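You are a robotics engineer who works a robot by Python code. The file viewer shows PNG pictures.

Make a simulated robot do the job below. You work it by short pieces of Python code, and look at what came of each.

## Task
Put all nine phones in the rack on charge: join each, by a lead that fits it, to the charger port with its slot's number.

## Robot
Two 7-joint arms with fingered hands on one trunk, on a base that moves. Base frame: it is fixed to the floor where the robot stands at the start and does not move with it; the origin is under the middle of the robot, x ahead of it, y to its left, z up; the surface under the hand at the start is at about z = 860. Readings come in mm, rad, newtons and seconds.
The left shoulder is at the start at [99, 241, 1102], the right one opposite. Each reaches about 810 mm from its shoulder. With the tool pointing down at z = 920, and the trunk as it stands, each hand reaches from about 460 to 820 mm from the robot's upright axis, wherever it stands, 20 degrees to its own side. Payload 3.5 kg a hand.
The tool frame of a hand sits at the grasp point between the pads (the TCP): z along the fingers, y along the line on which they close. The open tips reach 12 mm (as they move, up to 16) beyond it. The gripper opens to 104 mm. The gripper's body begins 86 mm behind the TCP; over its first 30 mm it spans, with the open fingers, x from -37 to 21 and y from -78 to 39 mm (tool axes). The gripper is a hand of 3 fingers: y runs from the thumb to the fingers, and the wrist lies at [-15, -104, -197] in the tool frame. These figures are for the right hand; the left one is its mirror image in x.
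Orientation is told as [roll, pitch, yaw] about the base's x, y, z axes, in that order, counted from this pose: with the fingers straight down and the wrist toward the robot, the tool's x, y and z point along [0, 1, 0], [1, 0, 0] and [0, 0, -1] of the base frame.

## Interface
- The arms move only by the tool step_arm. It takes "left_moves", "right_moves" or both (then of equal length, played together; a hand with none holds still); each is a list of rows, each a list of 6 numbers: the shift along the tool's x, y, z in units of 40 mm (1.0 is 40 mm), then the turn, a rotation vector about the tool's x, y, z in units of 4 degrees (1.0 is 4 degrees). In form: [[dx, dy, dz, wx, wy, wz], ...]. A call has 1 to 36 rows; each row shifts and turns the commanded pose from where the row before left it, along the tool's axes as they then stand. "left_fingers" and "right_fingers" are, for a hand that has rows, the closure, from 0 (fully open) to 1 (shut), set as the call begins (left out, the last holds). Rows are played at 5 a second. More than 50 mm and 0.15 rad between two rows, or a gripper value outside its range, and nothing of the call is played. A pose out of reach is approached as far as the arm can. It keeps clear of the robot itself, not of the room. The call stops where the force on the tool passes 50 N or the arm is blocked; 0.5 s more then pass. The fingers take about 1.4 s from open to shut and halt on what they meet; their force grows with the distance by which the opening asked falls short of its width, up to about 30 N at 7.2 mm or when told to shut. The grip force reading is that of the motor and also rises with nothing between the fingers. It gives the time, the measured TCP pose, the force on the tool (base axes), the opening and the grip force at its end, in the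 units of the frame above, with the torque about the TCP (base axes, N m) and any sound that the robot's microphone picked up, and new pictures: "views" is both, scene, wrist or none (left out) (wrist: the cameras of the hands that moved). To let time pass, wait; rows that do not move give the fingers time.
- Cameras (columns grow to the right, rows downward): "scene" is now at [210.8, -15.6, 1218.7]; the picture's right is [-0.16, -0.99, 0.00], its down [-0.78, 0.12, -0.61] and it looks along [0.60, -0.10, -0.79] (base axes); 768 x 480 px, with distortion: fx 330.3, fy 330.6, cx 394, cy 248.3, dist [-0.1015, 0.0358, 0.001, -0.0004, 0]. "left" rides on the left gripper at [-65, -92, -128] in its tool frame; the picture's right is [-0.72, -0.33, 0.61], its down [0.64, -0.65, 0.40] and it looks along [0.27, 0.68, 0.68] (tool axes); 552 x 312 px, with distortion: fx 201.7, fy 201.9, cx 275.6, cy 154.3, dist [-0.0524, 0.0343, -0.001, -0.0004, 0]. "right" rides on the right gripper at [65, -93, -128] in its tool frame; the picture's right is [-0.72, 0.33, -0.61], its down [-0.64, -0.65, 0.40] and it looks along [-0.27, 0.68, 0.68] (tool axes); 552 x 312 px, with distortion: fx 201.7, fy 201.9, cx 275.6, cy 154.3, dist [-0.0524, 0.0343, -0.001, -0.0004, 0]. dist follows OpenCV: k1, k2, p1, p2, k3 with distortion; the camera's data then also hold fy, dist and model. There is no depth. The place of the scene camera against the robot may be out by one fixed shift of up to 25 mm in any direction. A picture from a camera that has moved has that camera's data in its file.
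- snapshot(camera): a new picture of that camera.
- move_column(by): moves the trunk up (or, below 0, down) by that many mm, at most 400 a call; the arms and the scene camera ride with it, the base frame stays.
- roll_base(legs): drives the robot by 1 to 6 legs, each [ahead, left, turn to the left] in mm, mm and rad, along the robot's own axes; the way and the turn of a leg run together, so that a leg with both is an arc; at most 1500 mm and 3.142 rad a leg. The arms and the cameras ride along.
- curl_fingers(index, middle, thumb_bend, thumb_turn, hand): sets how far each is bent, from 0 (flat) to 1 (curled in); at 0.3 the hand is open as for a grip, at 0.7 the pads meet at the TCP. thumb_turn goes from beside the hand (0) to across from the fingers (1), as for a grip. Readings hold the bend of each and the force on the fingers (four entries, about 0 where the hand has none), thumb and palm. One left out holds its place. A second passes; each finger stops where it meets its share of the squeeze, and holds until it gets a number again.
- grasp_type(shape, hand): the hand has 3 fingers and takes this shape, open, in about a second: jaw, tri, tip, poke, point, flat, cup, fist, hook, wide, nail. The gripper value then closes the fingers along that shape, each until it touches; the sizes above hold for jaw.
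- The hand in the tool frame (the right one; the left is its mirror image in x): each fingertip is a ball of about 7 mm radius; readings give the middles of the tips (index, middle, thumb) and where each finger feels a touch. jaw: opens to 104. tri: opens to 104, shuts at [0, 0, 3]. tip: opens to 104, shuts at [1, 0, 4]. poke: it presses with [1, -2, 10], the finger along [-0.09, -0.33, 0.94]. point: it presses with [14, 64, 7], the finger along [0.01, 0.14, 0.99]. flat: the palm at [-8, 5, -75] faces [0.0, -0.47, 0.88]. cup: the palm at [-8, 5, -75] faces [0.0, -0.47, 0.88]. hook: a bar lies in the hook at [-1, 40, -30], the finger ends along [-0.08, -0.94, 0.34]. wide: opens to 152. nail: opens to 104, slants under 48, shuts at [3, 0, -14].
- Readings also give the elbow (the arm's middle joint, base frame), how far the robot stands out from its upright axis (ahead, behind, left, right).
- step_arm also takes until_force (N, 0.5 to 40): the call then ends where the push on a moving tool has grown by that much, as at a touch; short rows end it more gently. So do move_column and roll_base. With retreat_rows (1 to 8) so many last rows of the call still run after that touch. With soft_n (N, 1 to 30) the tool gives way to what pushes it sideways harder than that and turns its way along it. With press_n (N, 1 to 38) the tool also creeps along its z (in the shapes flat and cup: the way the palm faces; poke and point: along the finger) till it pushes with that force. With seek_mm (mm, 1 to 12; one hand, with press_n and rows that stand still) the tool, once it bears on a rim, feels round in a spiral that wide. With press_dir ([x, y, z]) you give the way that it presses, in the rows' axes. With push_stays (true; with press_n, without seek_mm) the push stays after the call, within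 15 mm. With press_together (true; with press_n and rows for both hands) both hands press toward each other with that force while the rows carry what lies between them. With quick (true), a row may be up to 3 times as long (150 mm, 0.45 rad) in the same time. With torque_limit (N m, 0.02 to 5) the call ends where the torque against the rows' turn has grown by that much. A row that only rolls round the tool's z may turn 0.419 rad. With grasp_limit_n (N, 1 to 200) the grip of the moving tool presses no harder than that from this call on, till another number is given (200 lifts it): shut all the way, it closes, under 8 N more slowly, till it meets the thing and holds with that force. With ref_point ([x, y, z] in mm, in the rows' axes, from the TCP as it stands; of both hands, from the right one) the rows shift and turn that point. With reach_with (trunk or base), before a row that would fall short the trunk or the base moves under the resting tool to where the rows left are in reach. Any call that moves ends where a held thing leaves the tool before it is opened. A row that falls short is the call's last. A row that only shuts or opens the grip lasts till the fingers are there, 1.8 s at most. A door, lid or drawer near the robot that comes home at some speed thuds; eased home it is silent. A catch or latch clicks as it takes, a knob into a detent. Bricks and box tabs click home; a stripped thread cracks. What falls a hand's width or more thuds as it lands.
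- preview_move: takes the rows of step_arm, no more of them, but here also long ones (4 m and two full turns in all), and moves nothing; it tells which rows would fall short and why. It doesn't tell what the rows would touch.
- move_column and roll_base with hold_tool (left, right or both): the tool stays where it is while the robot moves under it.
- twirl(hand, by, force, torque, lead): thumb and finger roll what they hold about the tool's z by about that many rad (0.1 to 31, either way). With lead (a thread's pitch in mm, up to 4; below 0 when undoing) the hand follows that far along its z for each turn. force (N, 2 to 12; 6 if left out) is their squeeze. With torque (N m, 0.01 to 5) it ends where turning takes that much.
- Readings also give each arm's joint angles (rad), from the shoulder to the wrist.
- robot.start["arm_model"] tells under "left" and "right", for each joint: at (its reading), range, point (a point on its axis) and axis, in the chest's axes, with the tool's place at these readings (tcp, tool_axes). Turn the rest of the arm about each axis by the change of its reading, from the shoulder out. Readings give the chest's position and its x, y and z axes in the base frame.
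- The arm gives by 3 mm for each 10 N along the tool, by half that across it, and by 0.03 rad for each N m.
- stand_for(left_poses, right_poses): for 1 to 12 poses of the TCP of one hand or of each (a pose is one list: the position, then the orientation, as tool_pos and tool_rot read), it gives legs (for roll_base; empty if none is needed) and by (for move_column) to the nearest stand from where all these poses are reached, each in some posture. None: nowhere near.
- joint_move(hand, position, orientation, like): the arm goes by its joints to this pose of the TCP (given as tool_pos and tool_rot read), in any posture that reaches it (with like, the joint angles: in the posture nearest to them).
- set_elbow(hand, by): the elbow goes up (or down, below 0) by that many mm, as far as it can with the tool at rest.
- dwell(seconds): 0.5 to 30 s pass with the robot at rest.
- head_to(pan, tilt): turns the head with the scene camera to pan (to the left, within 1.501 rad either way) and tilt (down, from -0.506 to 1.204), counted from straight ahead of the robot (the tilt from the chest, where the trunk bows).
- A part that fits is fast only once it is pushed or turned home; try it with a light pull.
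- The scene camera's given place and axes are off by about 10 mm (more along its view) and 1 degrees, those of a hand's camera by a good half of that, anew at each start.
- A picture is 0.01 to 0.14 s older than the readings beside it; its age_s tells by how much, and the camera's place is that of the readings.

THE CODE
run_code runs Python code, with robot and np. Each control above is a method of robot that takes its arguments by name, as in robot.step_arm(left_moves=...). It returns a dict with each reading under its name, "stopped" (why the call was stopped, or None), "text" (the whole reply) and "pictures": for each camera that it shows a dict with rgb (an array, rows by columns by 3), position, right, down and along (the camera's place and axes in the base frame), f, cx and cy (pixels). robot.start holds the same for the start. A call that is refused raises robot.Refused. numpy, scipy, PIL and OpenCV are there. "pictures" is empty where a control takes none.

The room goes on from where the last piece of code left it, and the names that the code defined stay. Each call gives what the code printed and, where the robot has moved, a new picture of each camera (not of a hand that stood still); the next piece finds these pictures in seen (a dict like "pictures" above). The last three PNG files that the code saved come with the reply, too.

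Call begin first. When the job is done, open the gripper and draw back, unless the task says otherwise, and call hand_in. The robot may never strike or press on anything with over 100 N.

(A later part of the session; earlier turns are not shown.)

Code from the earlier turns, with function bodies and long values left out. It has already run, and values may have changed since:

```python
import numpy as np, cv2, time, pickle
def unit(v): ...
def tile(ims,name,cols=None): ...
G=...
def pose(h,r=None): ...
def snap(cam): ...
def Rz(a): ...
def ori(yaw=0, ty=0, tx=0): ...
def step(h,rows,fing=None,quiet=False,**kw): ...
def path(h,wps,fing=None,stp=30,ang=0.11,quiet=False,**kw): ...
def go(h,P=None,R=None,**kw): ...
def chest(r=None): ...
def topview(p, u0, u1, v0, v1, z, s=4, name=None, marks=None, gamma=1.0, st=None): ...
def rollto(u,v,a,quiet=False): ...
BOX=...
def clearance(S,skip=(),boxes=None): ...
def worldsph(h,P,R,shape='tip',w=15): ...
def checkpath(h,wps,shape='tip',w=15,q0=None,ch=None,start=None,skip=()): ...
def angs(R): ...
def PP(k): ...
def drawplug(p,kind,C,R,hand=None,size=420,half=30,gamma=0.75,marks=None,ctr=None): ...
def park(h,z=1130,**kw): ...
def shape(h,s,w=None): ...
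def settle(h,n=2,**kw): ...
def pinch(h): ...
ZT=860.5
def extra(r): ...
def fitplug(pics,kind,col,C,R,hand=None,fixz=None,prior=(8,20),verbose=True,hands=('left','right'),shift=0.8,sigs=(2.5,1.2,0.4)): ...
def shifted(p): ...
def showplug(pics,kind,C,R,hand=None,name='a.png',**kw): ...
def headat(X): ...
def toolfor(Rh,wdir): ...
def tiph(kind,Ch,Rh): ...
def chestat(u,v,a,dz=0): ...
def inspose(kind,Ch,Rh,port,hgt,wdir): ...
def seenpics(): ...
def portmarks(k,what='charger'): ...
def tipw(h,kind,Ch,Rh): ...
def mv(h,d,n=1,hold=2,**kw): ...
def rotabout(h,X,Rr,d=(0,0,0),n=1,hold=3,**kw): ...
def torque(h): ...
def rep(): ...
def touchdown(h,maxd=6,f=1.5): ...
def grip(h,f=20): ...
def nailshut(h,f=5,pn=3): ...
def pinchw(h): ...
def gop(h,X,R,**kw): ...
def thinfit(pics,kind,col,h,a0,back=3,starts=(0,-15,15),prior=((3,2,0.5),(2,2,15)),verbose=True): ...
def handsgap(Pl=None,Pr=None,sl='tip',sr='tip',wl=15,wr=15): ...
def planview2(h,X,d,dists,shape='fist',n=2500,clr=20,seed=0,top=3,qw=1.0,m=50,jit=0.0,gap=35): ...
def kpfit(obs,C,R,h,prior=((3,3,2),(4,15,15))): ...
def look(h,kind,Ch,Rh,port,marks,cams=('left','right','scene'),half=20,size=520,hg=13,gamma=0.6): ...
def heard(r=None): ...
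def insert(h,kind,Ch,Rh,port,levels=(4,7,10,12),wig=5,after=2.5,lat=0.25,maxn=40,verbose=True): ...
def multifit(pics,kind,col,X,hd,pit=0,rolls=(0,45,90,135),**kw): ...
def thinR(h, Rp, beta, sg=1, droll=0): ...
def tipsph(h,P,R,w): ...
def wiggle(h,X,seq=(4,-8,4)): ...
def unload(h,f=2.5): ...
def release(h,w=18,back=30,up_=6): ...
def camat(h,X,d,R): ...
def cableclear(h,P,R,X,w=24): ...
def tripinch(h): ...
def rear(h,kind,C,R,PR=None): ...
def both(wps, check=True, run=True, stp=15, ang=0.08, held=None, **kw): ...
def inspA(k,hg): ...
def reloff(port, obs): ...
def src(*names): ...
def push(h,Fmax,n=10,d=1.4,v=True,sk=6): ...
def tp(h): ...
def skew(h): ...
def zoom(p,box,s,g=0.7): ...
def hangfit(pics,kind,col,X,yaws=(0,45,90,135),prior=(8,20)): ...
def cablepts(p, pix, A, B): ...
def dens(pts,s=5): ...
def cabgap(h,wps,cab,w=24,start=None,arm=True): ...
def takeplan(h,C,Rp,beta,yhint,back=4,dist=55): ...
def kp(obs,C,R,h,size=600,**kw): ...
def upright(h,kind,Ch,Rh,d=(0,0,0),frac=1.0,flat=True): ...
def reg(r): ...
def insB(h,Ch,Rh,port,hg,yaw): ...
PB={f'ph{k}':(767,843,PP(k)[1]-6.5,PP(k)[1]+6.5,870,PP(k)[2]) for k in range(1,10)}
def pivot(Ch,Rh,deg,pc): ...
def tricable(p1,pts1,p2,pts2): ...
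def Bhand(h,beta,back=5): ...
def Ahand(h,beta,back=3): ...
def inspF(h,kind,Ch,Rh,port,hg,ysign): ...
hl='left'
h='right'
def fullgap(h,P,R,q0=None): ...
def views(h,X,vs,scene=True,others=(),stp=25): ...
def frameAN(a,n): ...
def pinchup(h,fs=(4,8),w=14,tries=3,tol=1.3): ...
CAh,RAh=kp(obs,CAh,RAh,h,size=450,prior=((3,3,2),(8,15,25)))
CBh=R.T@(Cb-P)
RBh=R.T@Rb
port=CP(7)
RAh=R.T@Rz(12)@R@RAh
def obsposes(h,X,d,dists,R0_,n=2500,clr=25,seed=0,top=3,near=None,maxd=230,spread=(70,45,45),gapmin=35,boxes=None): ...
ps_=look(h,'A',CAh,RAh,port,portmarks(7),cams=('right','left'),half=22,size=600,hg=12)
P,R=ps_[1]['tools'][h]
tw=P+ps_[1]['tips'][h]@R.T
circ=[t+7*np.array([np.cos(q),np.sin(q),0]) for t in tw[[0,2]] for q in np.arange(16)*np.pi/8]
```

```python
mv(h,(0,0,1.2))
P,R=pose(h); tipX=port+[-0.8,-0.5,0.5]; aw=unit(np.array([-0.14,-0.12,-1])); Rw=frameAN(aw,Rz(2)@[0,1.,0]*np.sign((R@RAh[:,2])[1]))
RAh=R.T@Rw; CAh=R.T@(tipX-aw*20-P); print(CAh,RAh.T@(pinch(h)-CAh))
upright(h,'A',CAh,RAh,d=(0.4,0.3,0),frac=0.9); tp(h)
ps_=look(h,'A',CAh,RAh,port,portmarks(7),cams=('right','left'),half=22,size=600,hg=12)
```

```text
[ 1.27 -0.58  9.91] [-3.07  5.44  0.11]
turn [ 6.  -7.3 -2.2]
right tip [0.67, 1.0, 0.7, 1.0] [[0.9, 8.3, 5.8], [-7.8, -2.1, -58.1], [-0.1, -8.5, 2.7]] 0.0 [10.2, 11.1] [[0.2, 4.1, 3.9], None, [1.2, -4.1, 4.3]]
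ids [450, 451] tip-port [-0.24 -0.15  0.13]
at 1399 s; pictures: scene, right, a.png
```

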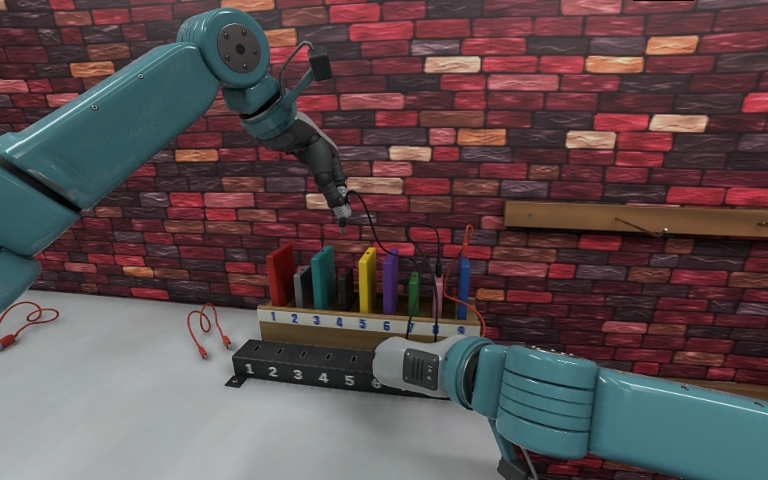

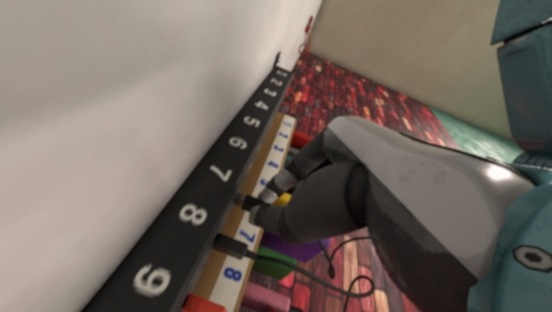

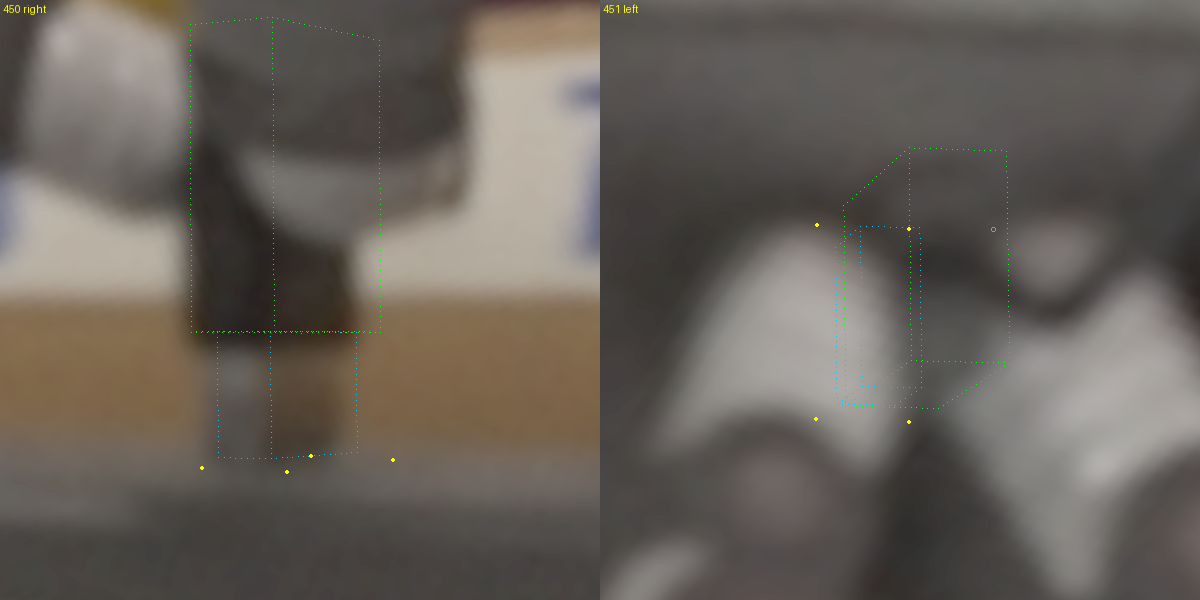

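```python
print(clearance(worldsph(h,*pose(h))))
ok=push(h,4.5,n=5,d=1.0)
ok=ok or wiggle(h,port,seq=(3,-6,3))
ps_=look(h,'A',CAh,RAh,port,portmarks(7),cams=('right','left'),half=22,size=600,hg=12)
```

```text
(19.8, 'charger', 28)
z921.5 F(-1.8,-0.8,1.5) sk(-1.0,-3.1) | z921.5 F(-1.2,-0.5,2.5) sk(-1.1,-1.9) | z920.3 F(-1.9,-0.3,2.7) sk(-1.1,-1.9) | z920.2 F(-1.3,-0.3,4.4) sk(-1.9,-1.5) | z920.8 F(-0.8,0.2,7.0) sk(-1.4,-0.1) grip [10.9, 10.7] 
w+3 z919.7 F(-1.2,0.4,5.4) | w-6 z919.9 F(-0.4,0.3,4.1) | w+3 z919.7 F(-0.7,0.7,5.0)
ids [452, 453] tip-port [ 1.45  0.44 -1.81]
at 1406 s; pictures: scene, right, a.png
```

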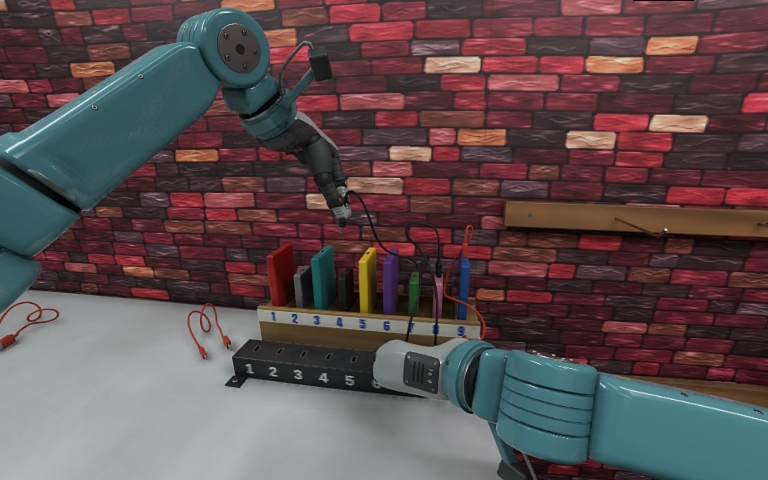

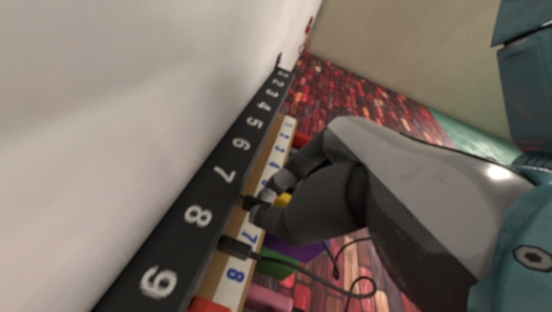

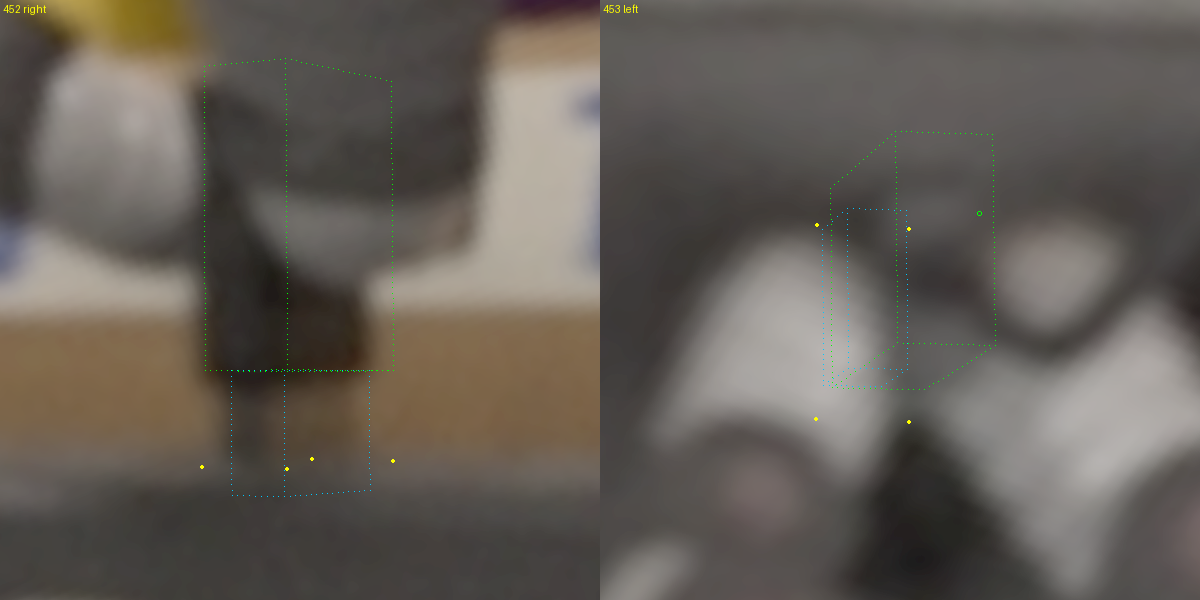

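```python
step(h,[[0]*6]*3,fing=1.0,grasp_limit_n=16,quiet=True); tp(h)
ok=push(h,12,n=7,d=1.2,sk=5)
ps_=look(h,'A',CAh,RAh,port,portmarks(7),cams=('right',),half=22,size=600,hg=12)
```

```text
right tip [0.68, 1.0, 0.69, 1.0] [[2.0, 7.5, 3.1], [-7.8, -2.1, -58.1], [0.7, -9.2, 1.8]] 1.9 [15.8, 16.0] [[0.6, 4.9, 4.2], None, [1.0, -3.8, 3.0]]
z918.1 F(-1.8,0.3,7.0) sk(-1.3,-1.3) | z917.9 F(-2.4,0.4,8.9) sk(-2.4,-0.3) | z917.6 F(-2.3,-0.0,9.0) sk(-2.4,-0.3) | z916.8 F(-1.5,0.3,10.3) sk(-2.4,-0.3) | z916.7 F(-1.8,0.8,10.3) sk(-1.2,-1.3) | z916.6 F(-2.2,0.1,10.7) sk(-1.2,-1.3) | z912.9 F(-0.9,-0.4,10.3) sk(-1.2,-1.3)['heard: snap'] grip [15.7, 16.8] 
ids [454] tip-port [-0.25 -0.52 -8.57]
at 1413 s; pictures: scene, right, a.png
```

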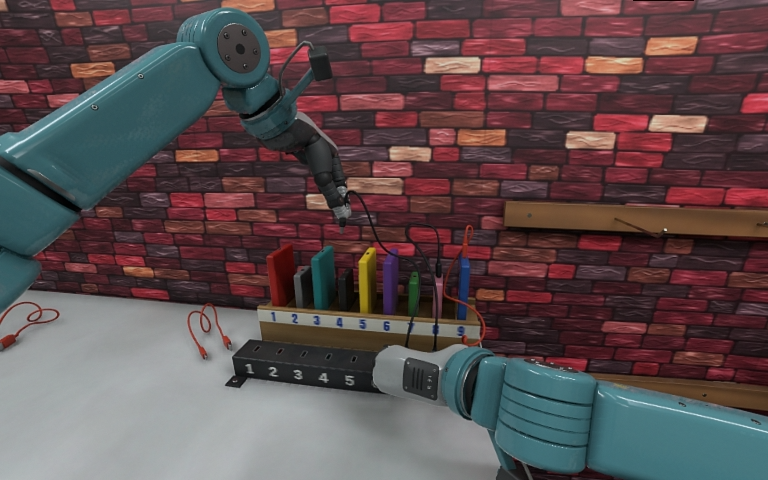

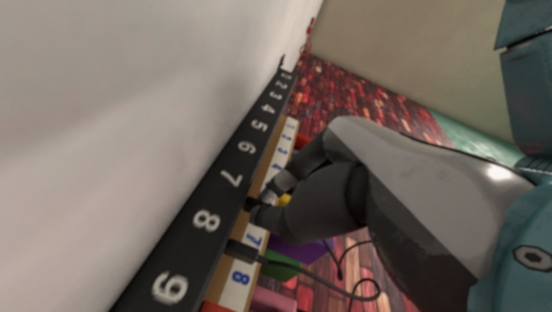

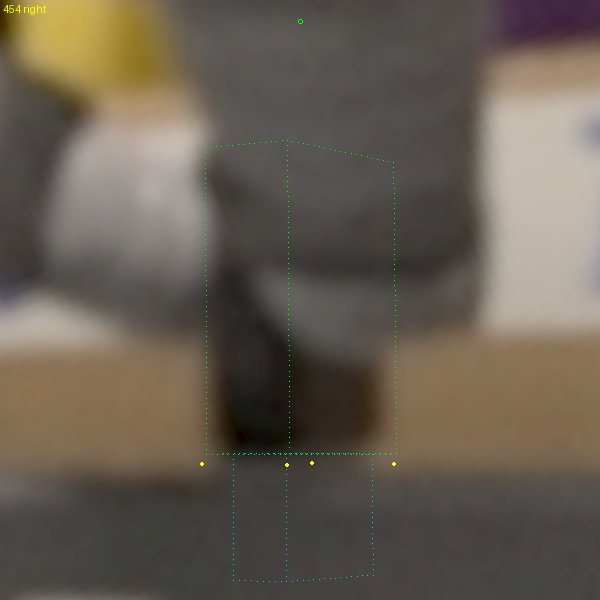

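```python
release(h,w=18,back=35)
P,R=pose(h); go(h,P+[-60,-10,40],ori(80,-40,0),stp=15,quiet=True)
port=PP(7); headat(port+[0,0,20]); a=snap('scene'); c=snap('left')
BX=dict(BOX); BX['cables']=(670,830,-490,-330,890,1085)
for d in ((-0.6,-0.75,0.35),(-0.75,-0.65,0.3),(-0.45,-0.85,0.55)):
    print(d); res=obsposes(h,port+[0,0,6],d,(170,200,230,260),ori(30,0,0),spread=(80,50,50),clr=12,boxes=BX,top=2)
tile([zoom(a,(320,150,500,340),4),zoom(c,(260,80,460,270),4)],'a.png',2)
```

```text
unloaded [-1.4  -0.18  1.5 ]
t1419 r P[ 661.5 -375.2  934.2] F[0.6 0.3 0.4] w18.7 ff(0.0, 0.0, 0.1) err 1.8 mm 0.3 deg
(-0.6, -0.75, 0.35)
257 230 [ 811. -533.  975.] [ 36.  -6. -16.]
262 230 [ 779. -523.  941.] [ 23.  17. -10.]
(-0.75, -0.65, 0.3)
263 230 [ 777. -529.  960.] [ 21.   3. -20.]
266 230 [ 782. -537.  968.] [ 19.  -1. -21.]
(-0.45, -0.85, 0.55)
246 200 [ 803. -524.  941.] [ 8. 22.  3.]
318 230 [ 758. -537.  944.] [-22.  32.  18.]
at 1422 s; pictures: scene, right, a.png
```

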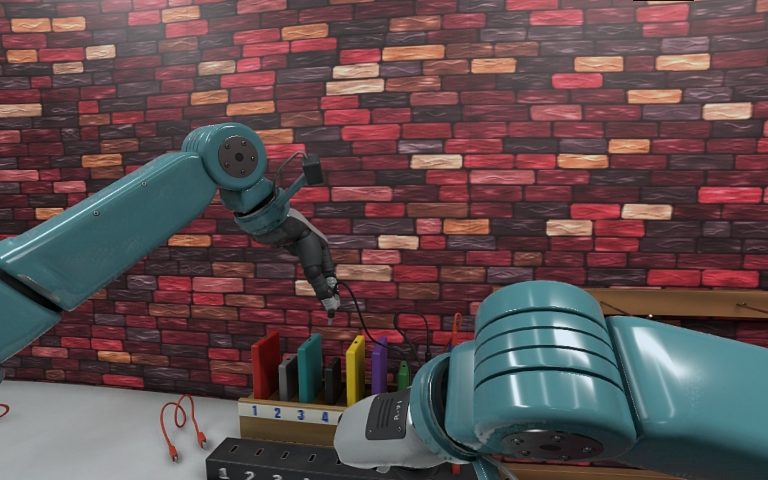

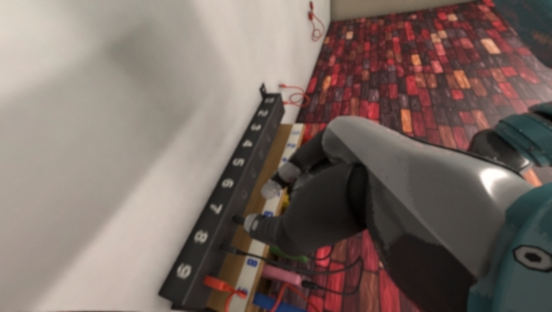

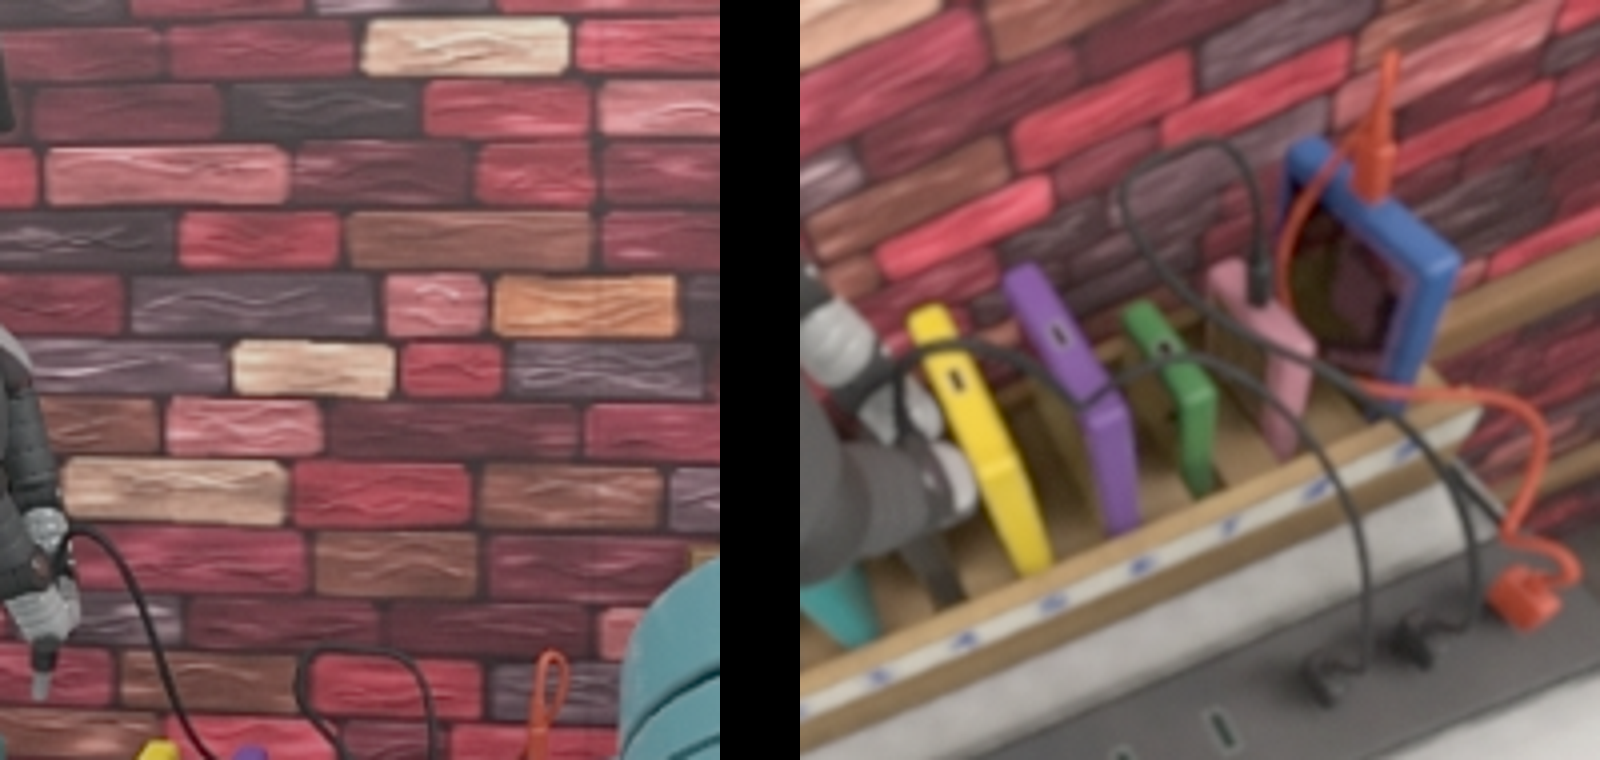

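```python
shape(h,'tip',6)
Ro=ori(21,3,-20); Po=np.array([772,-535,960.])
wps=[(np.array([590,-540,990.]),ori(40,-10,-10)),(np.array([680,-560,965.]),Ro),(Po,Ro)]
print(checkpath(h,wps)); path(h,wps,stp=25,until_force=None) if False else path(h,wps,stp=20); settle(h)
Pb,Rb_=insB(hl,CBh,RBh,port,48,3); print(Pb,angs(Rb_))
wps=[(np.array([803,-315,1085.]),Rb_)]; print(checkpath(hl,wps+[(Pb,Rb_)],skip=('phones',)),fullgap(hl,Pb,Rb_))
path(hl,wps,stp=10); settle(hl); tp(hl)
ps_=[snap('right'),snap('scene'),snap('left')]; G.shift={}; showplug(ps_,'B',CBh,RBh,hl,size=500,half=30)
```

```text
{'hand': (56.6, 'rack', 28), 'arm': (76.4, 'pegs', 13), 'err': np.float64(0.0), 'jump': np.float64(0.12), 'q': array([ 1.91,  0.56, -1.18,  1.5 ,  1.03, -1.08,  0.63])}
t1427 r P[ 772.3 -536.9  961.1] F[ 0.7 -1.3  0.4] w5.0 ff(0.0, 0.0, 0.0) err 2.3 mm 0.2 deg
[ 805.55 -370.79 1065.07] [  3.05 -25.68   0.12]
{'hand': (36.9, 'wall', 40), 'arm': (112.8, 'table', 1), 'err': np.float64(0.2), 'jump': np.float64(0.27), 'q': array([ 2.25,  0.05, -1.16,  0.47,  1.37, -1.3 ,  0.64])} (149.1, np.float64(0.2))
t1429 l P[ 804.  -315.1 1085.2] F[ 0.   0.3 -0.9] w3.6 ff(7.1, 0.0, 7.1) err 1.0 mm 0.3 deg
left tip [0.68, 1.0, 0.68, 1.0] [[-1.8, 7.3, 3.8], [9.2, -2.0, -58.9], [-1.1, -9.9, 3.2]] 3.6 [7.2, 7.1] [[-2.2, 3.3, 3.7], None, [-1.0, -4.6, 2.6]]
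at 1430 s; pictures: scene, right, left, a.png
```

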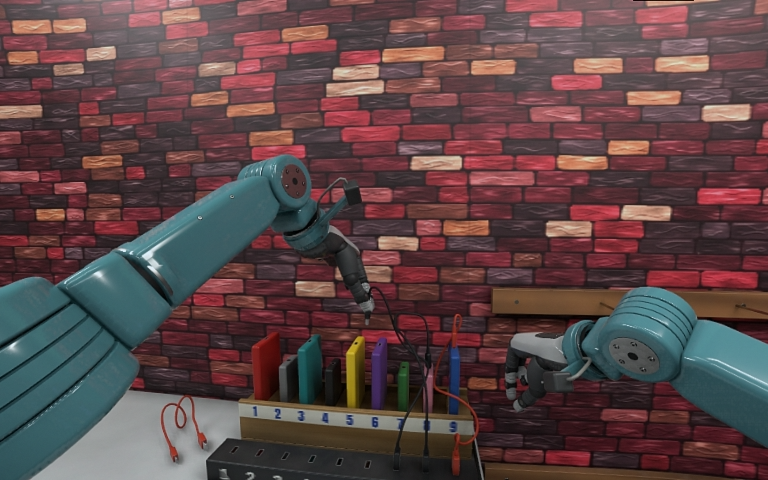

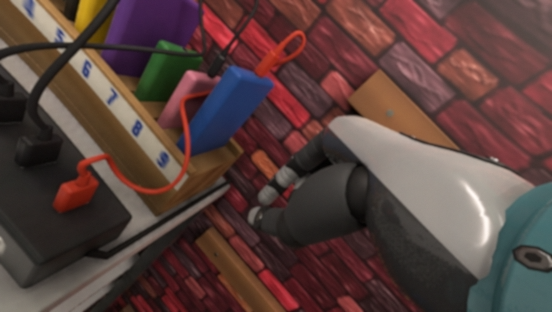

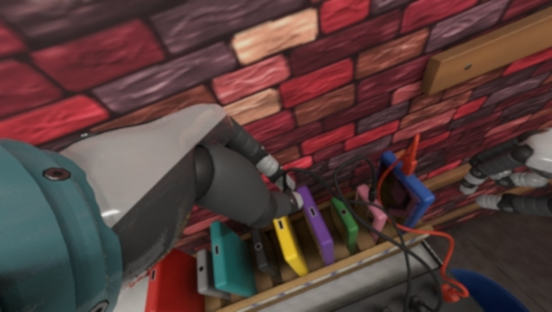

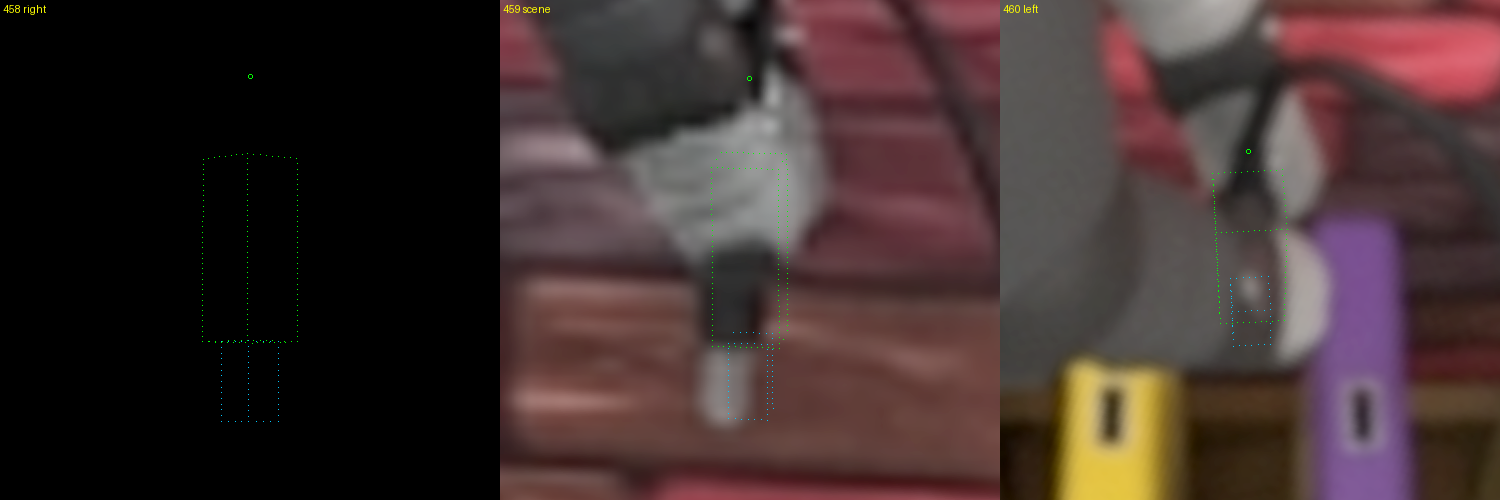

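```python
r1,s1,l1=ps_
obs=[(s1,(724,422),(20.5,0,0)),(s1,(731,345),(11,0,0)),(s1,(737,255),(0.5,0,0)),(l1,(1248,200),(-11,0,0)),(l1,(1252,152),(-21,0,0))]
CBh,RBh=kp(obs,CBh,RBh,hl,size=500,prior=((2,2,1),(2,5,15)))
Pb,Rb_=insB(hl,CBh,RBh,port,48,3); Pb2,_=insB(hl,CBh,RBh,port,12,3); print(angs(Rb_),[clearance(tipsph(hl,P_,Rb_,6),boxes=PB,skip=('ph7',)) for P_ in (Pb,Pb2,Pb2-[0,0,21.5])])
path(hl,[(Pb,Rb_),(Pb2,Rb_)],stp=6,until_force=3); settle(hl); tp(hl)
ps_=look(hl,'B',CBh,RBh,port,portmarks(7,'phone'),cams=('right','scene','left'),half=28,size=520,hg=16)
```

```text
kp change [ 0.5  1.2 -0.1 -0.   1.8  4.5] rms 0.19 C [ 3.6 -0.9  7.3] a [0.502, -0.031, 0.865]
world axes [[-0.042, 0.07, -0.997], [-0.059, 0.996, 0.072], [0.997, 0.062, -0.037]]
[  1.97 -30.1   -2.06] [(41.8, 'ph6', 47), (22.3, 'ph6', 36), (4.0, 'ph6', 40)]
t1434 l P[ 804.4 -370.5 1028.2] F[-0.3  0.2  0. ] w3.1 ff(7.1, 0.0, 7.1) err 2.0 mm 0.2 deg
left tip [0.69, 1.0, 0.68, 1.0] [[-1.8, 7.3, 3.8], [9.2, -2.0, -58.9], [1.6, -10.1, 2.9]] 3.1 [7.1, 7.1] [[-1.2, 2.9, 4.5], None, [0.2, -4.6, 3.0]]
ids [461, 462, 463] tip-port [-1.06  1.3  10.78]
at 1435 s; pictures: scene, left, a.png
```

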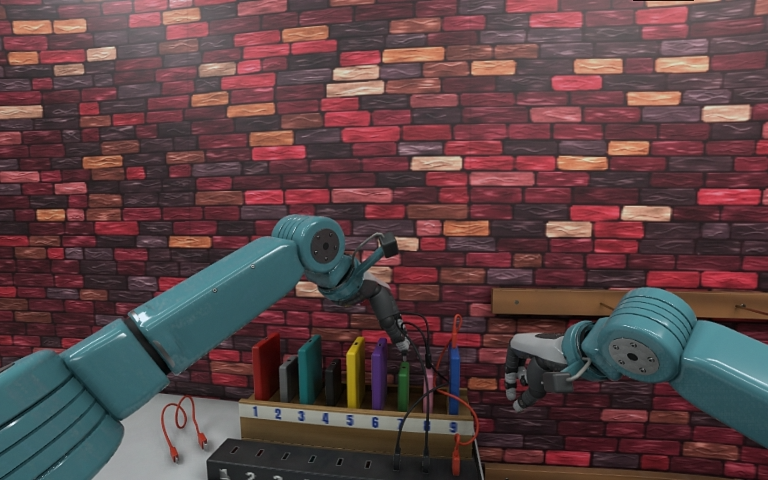

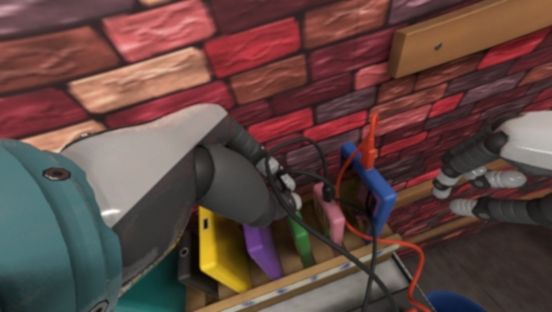

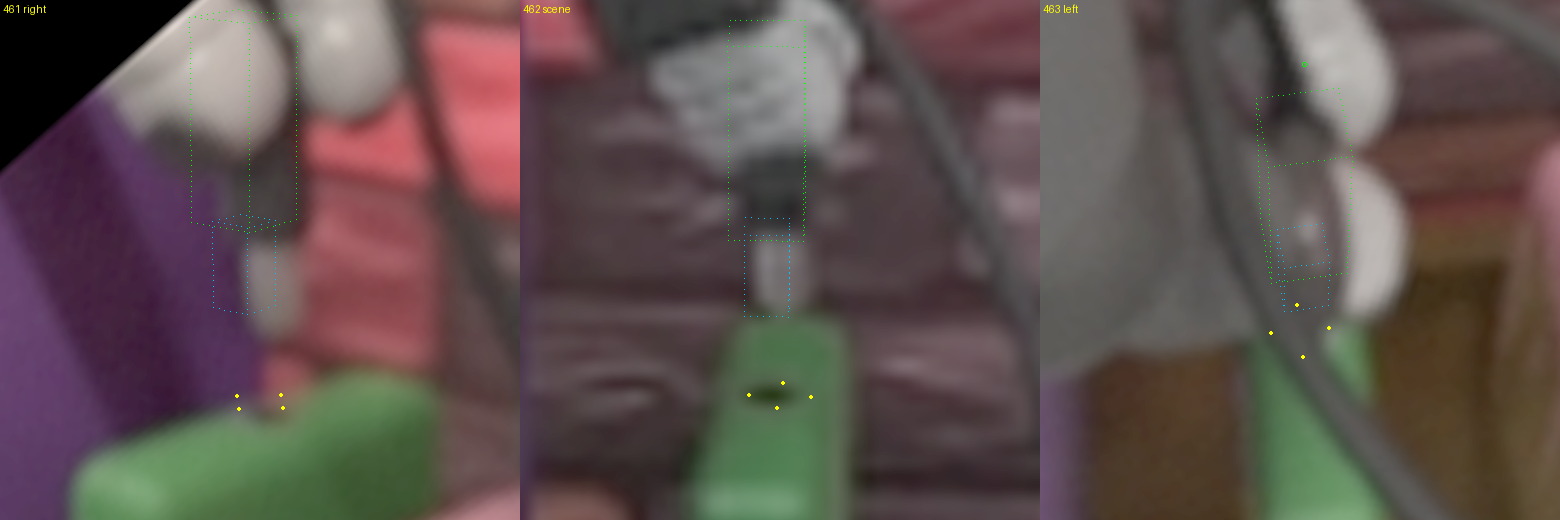

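```python
e=reloff(port,[(ps_[0],(272,330),(265,412)),(ps_[1],(782-520,306),(770-520,396))])
obs=[(ps_[0],(272,333),(20.5,0,0)),(ps_[0],(267,238),(11,0,0)),(ps_[0],(262,170),(4,0,0)),(ps_[1],(782,310),(20.5,0,0)),(ps_[1],(781,228),(11,0,0)),(ps_[1],(782,160),(3.5,0,0))]
CBh,RBh=kp(obs,CBh,RBh,hl,size=520,prior=((2,2,2),(2,15,15)))
upright(hl,'B',CBh,RBh,d=(0.2,1.3,-5.5),flat=False,frac=0.85); tp(hl)
ps_=look(hl,'B',CBh,RBh,port,portmarks(7,'phone'),cams=('right','scene'),half=22,size=600,hg=12)
```

```text
tip-hole [-0.  -1.3 10.1]
kp change [ 1.2 -1.3  1.2  0.  -0.  -2.3] rms 0.29 C [3.1 0.2 9. ] a [0.467, -0.031, 0.884]
world axes [[0.005, -0.039, -0.999], [-0.063, 0.997, -0.039], [0.998, 0.063, 0.003]]
turn [1.9 0.3 0. ]
left tip [0.69, 1.0, 0.68, 1.0] [[-1.8, 7.3, 3.8], [9.2, -2.0, -58.9], [1.6, -10.1, 2.9]] 3.1 [7.1, 7.1] [[-0.6, 3.2, 4.9], None, [-0.2, -5.4, 2.8]]
ids [464, 465] tip-port [1.25 0.17 5.5 ]
at 1436 s; pictures: scene, left, a.png
```

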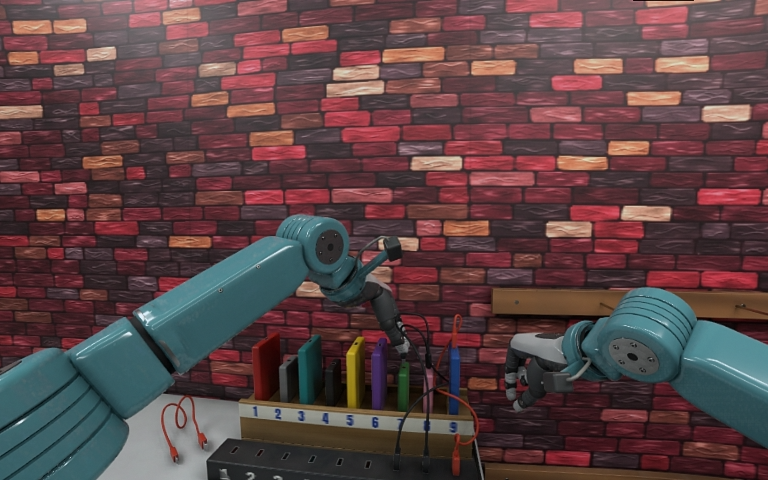

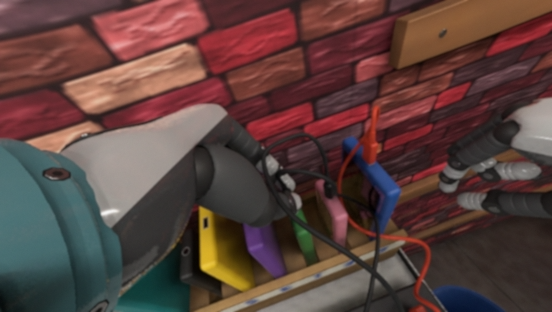

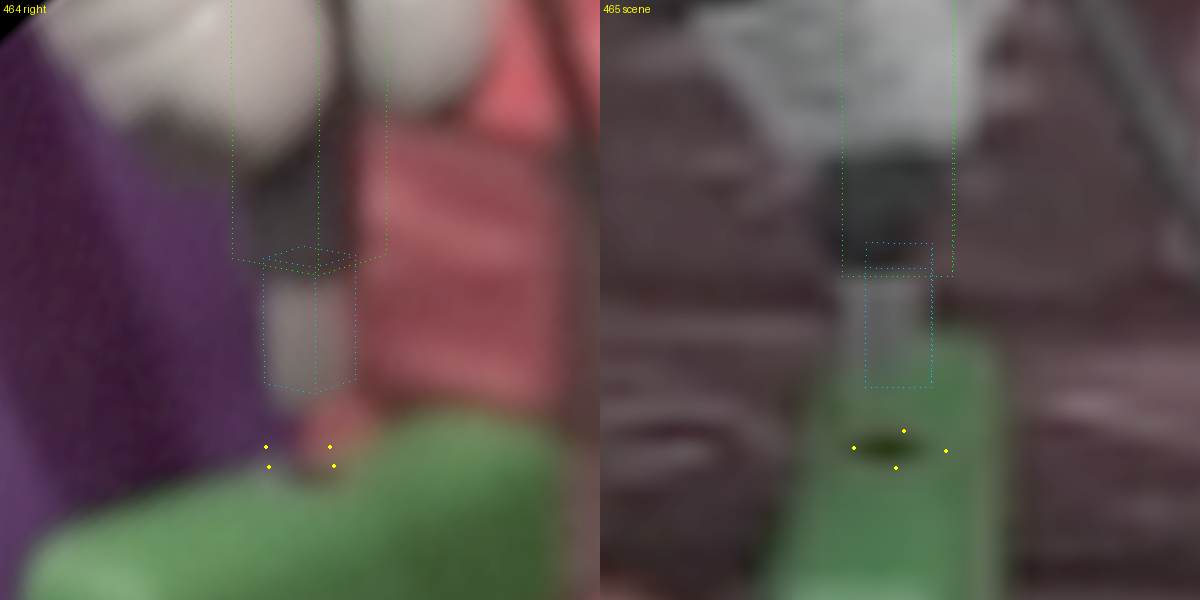

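```python
mv(hl,(-0.3,-0.2,-3),n=2)
ok=push(hl,4.2,n=8,d=1.2,sk=6.5)
ps_=look(hl,'B',CBh,RBh,port,portmarks(7,'phone'),cams=('right','scene'),half=22,size=600,hg=12)
```

```text
z1019.9 F(0.4,-0.1,0.1) sk(3.4,-0.9) | z1018.0 F(-0.4,0.1,-0.6) sk(3.4,-0.9) | z1017.1 F(0.3,0.6,0.7) sk(3.4,-0.9) | z1016.7 F(-0.4,-0.2,1.2) sk(3.4,-0.9) | z1016.1 F(0.4,-0.5,2.3) sk(3.4,-0.9) | z1014.8 F(-0.6,-0.2,2.9) sk(3.4,-0.9) | z1014.9 F(-0.6,-0.7,4.3) sk(2.5,0.0) grip [7.8, 8.0] 
ids [466, 467] tip-port [ 1.12  1.2  -3.99]
at 1443 s; pictures: scene, left, a.png
```

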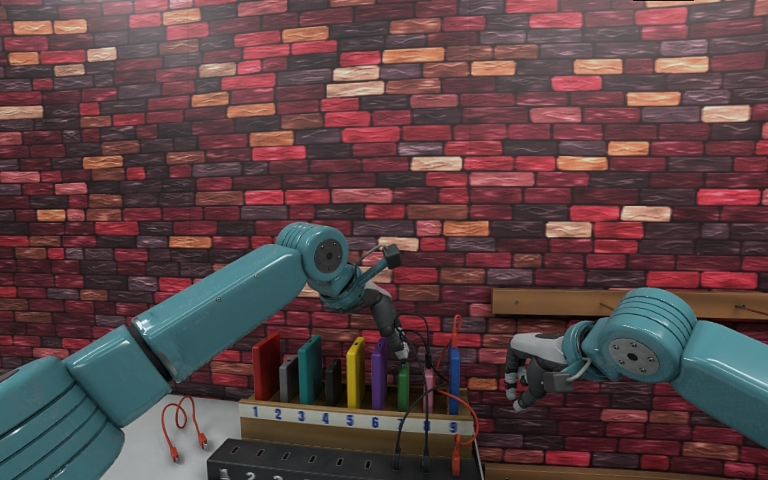

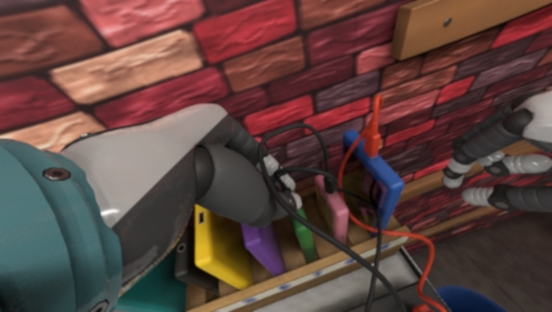

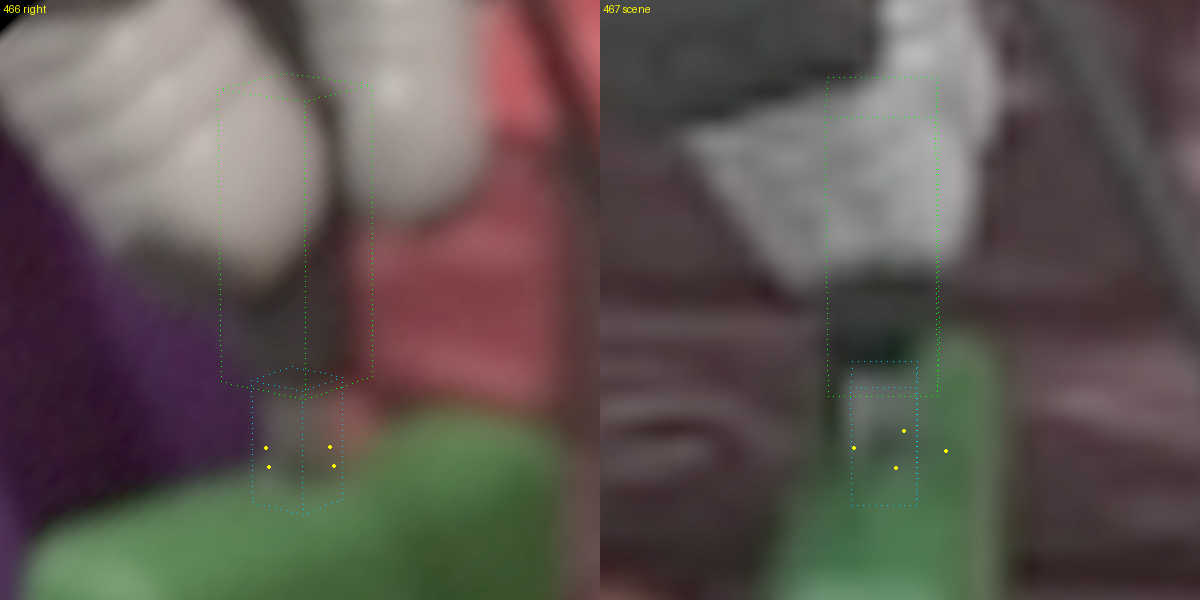

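```python
def drive(h,steps=((10,6.5),(13,8.5),(16,12)),sk=5.5,d=1.2):
    for f,Fm in steps:
        step(h,[[0]*6]*3,fing=1.0,grasp_limit_n=f,quiet=True)
        if heard(): print('snap at grip'); return True
        if abs(skew(h))>sk or G.r['stopped']: print('skew',skew(h)); tp(h); return False
        if push(h,Fm,n=7,d=d,sk=sk): return True
        if abs(skew(h))>sk or G.r['stopped']: return False
    return False
ok=drive(hl)
ps_=look(hl,'B',CBh,RBh,port,portmarks(7,'phone'),cams=('right','scene'),half=22,size=600,hg=12)
```

```text
z1013.8 F(-0.2,0.0,5.2) sk(2.5,0.0) | z1015.0 F(-0.9,-0.2,5.7) sk(2.5,0.0) | z1012.0 F(-0.6,-0.3,5.8) sk(2.5,0.0) | z1011.6 F(0.4,-0.2,7.4) sk(2.5,0.0) grip [10.5, 10.4] 
z1011.5 F(-1.6,-0.3,7.9) sk(3.6,-0.9) | z1009.6 F(-0.9,-0.4,8.9) sk(2.8,-1.3) grip [14.0, 14.0] 
z1011.3 F(0.7,-0.1,11.5) sk(0.2,-1.6) | z1007.9 F(0.6,-0.8,8.4) sk(0.7,-3.1)['heard: snap'] grip [16.6, 15.8] 
ids [468, 469] tip-port [  0.21   0.57 -10.99]
at 1453 s; pictures: scene, left, a.png
```

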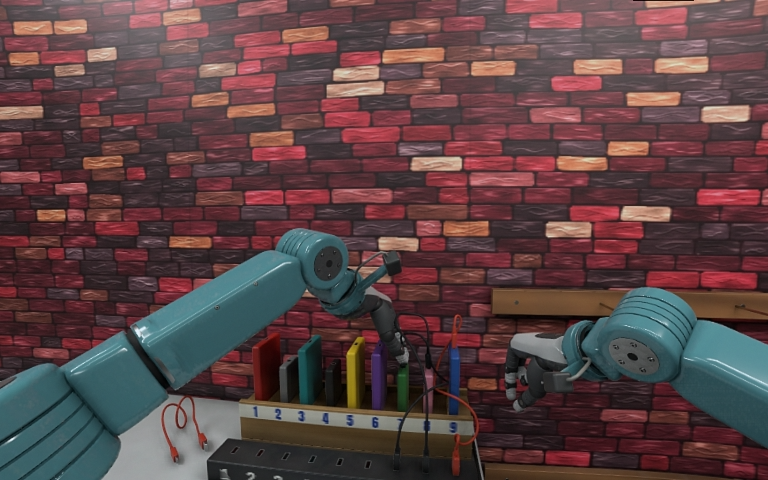

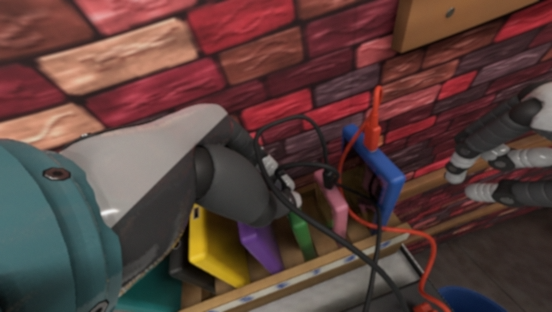

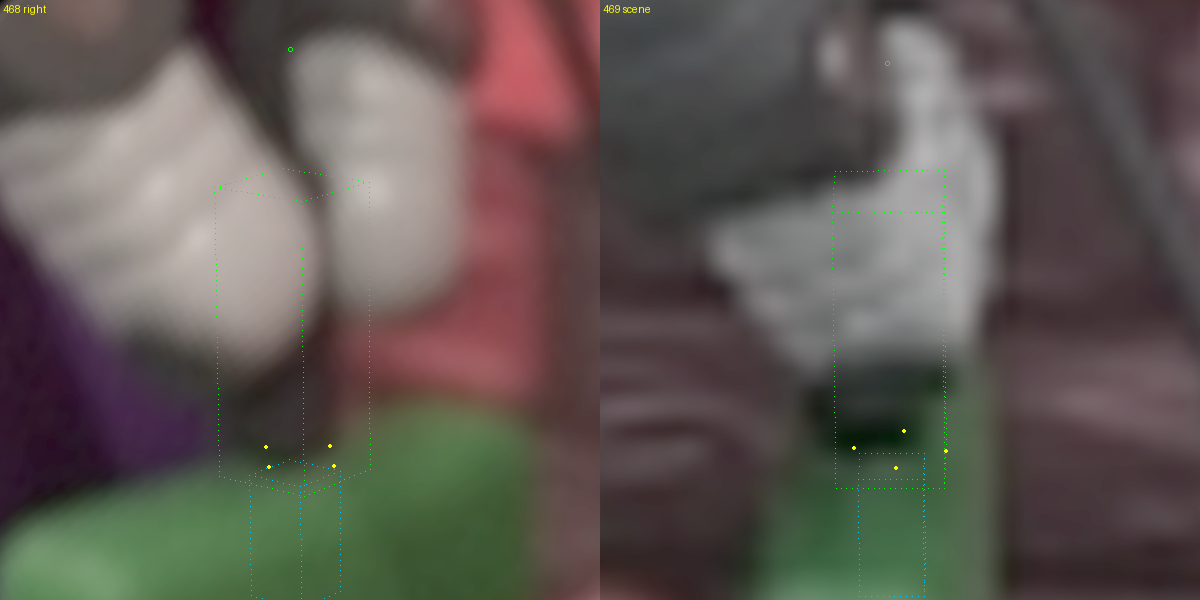

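```python
release(hl,w=19,back=40,up_=8); a=snap('scene'); c=snap('left')
P,R=pose(hl); go(hl,P+[-10,35,45],R,stp=8,until_force=3); a2=snap('scene'); c2=snap('left')
tile([zoom(a,(340,290,480,430),3.2),zoom(c,(240,80,420,260),2.5),zoom(a2,(340,290,480,430),3.2),zoom(c2,(240,80,420,260),2.5)],'a.png',4)
```

```text
unloaded [ 0.25 -0.14  0.6 ]
t1460 l P[ 802.3 -350.7 1052.4] F[-0.8 -0.2  0.3] w19.3 ff(0.0, 0.0, 0.0) err 1.7 mm 0.1 deg
t1462 l P[ 792.1 -317.1 1097. ] F[-0.1 -0.1  0.3] w19.3 ff(0.0, 0.0, 0.1) err 1.4 mm 0.1 deg
at 1462 s; pictures: scene, left, a.png
```

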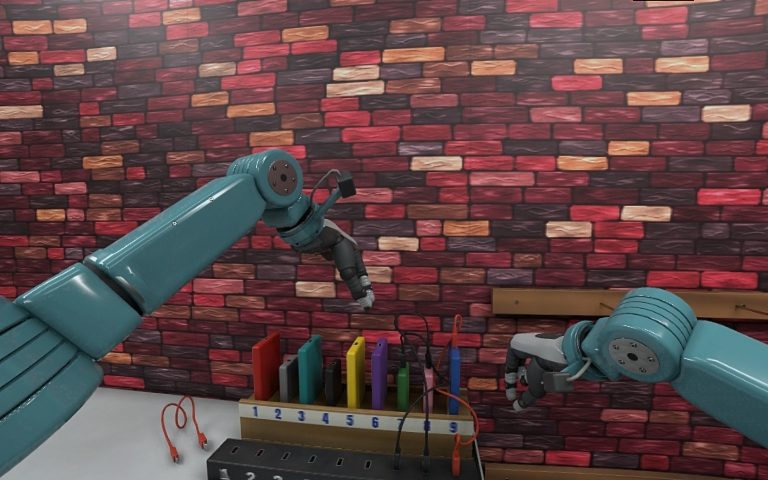

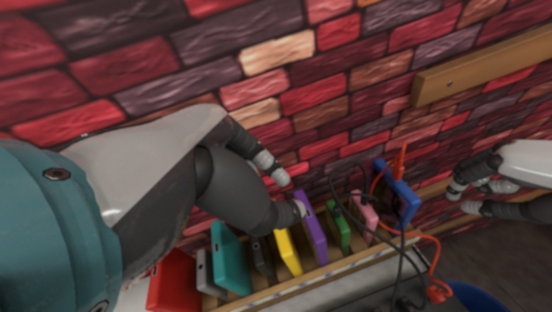

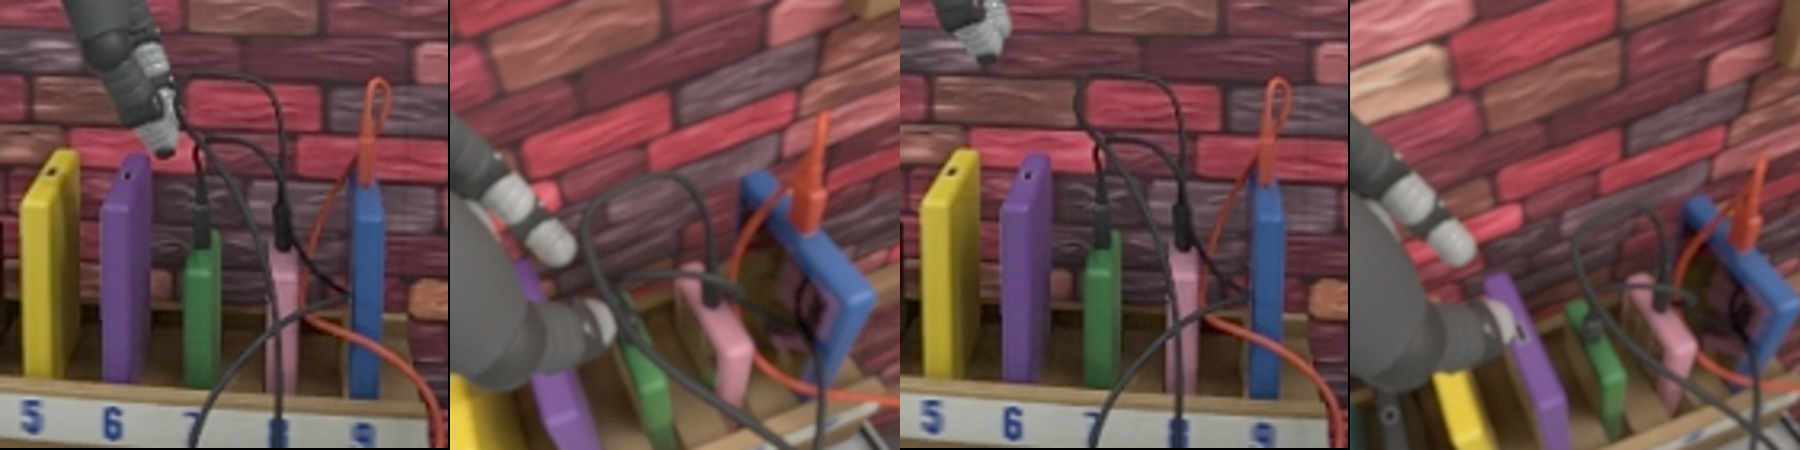

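```python
path(h,[(np.array([680,-570,975.]),Ro),(np.array([540,-640,1080.]),ori(25))],quiet=True)
path(hl,[(np.array([660,-220,1130.]),ori(-10,-15,0)),(np.array([480,-130,1100.]),ori(-25))],quiet=True)
reg(robot.move_column(by=100)); print(G.r['stopped'],chest()[0])
park(h); park(hl); rollto(36,-240,0)
headat((730,-50,870)); a=snap('scene')
topview(a,670,860,-130,60,ZT+5,s=4,name='a.png',gamma=0.8)
```

```text
None [ 114.1  -428.81 1113.1 ]
base [  34.74 -244.77   -0.01] None
at 1476 s; pictures: scene, right, left, a.png
```

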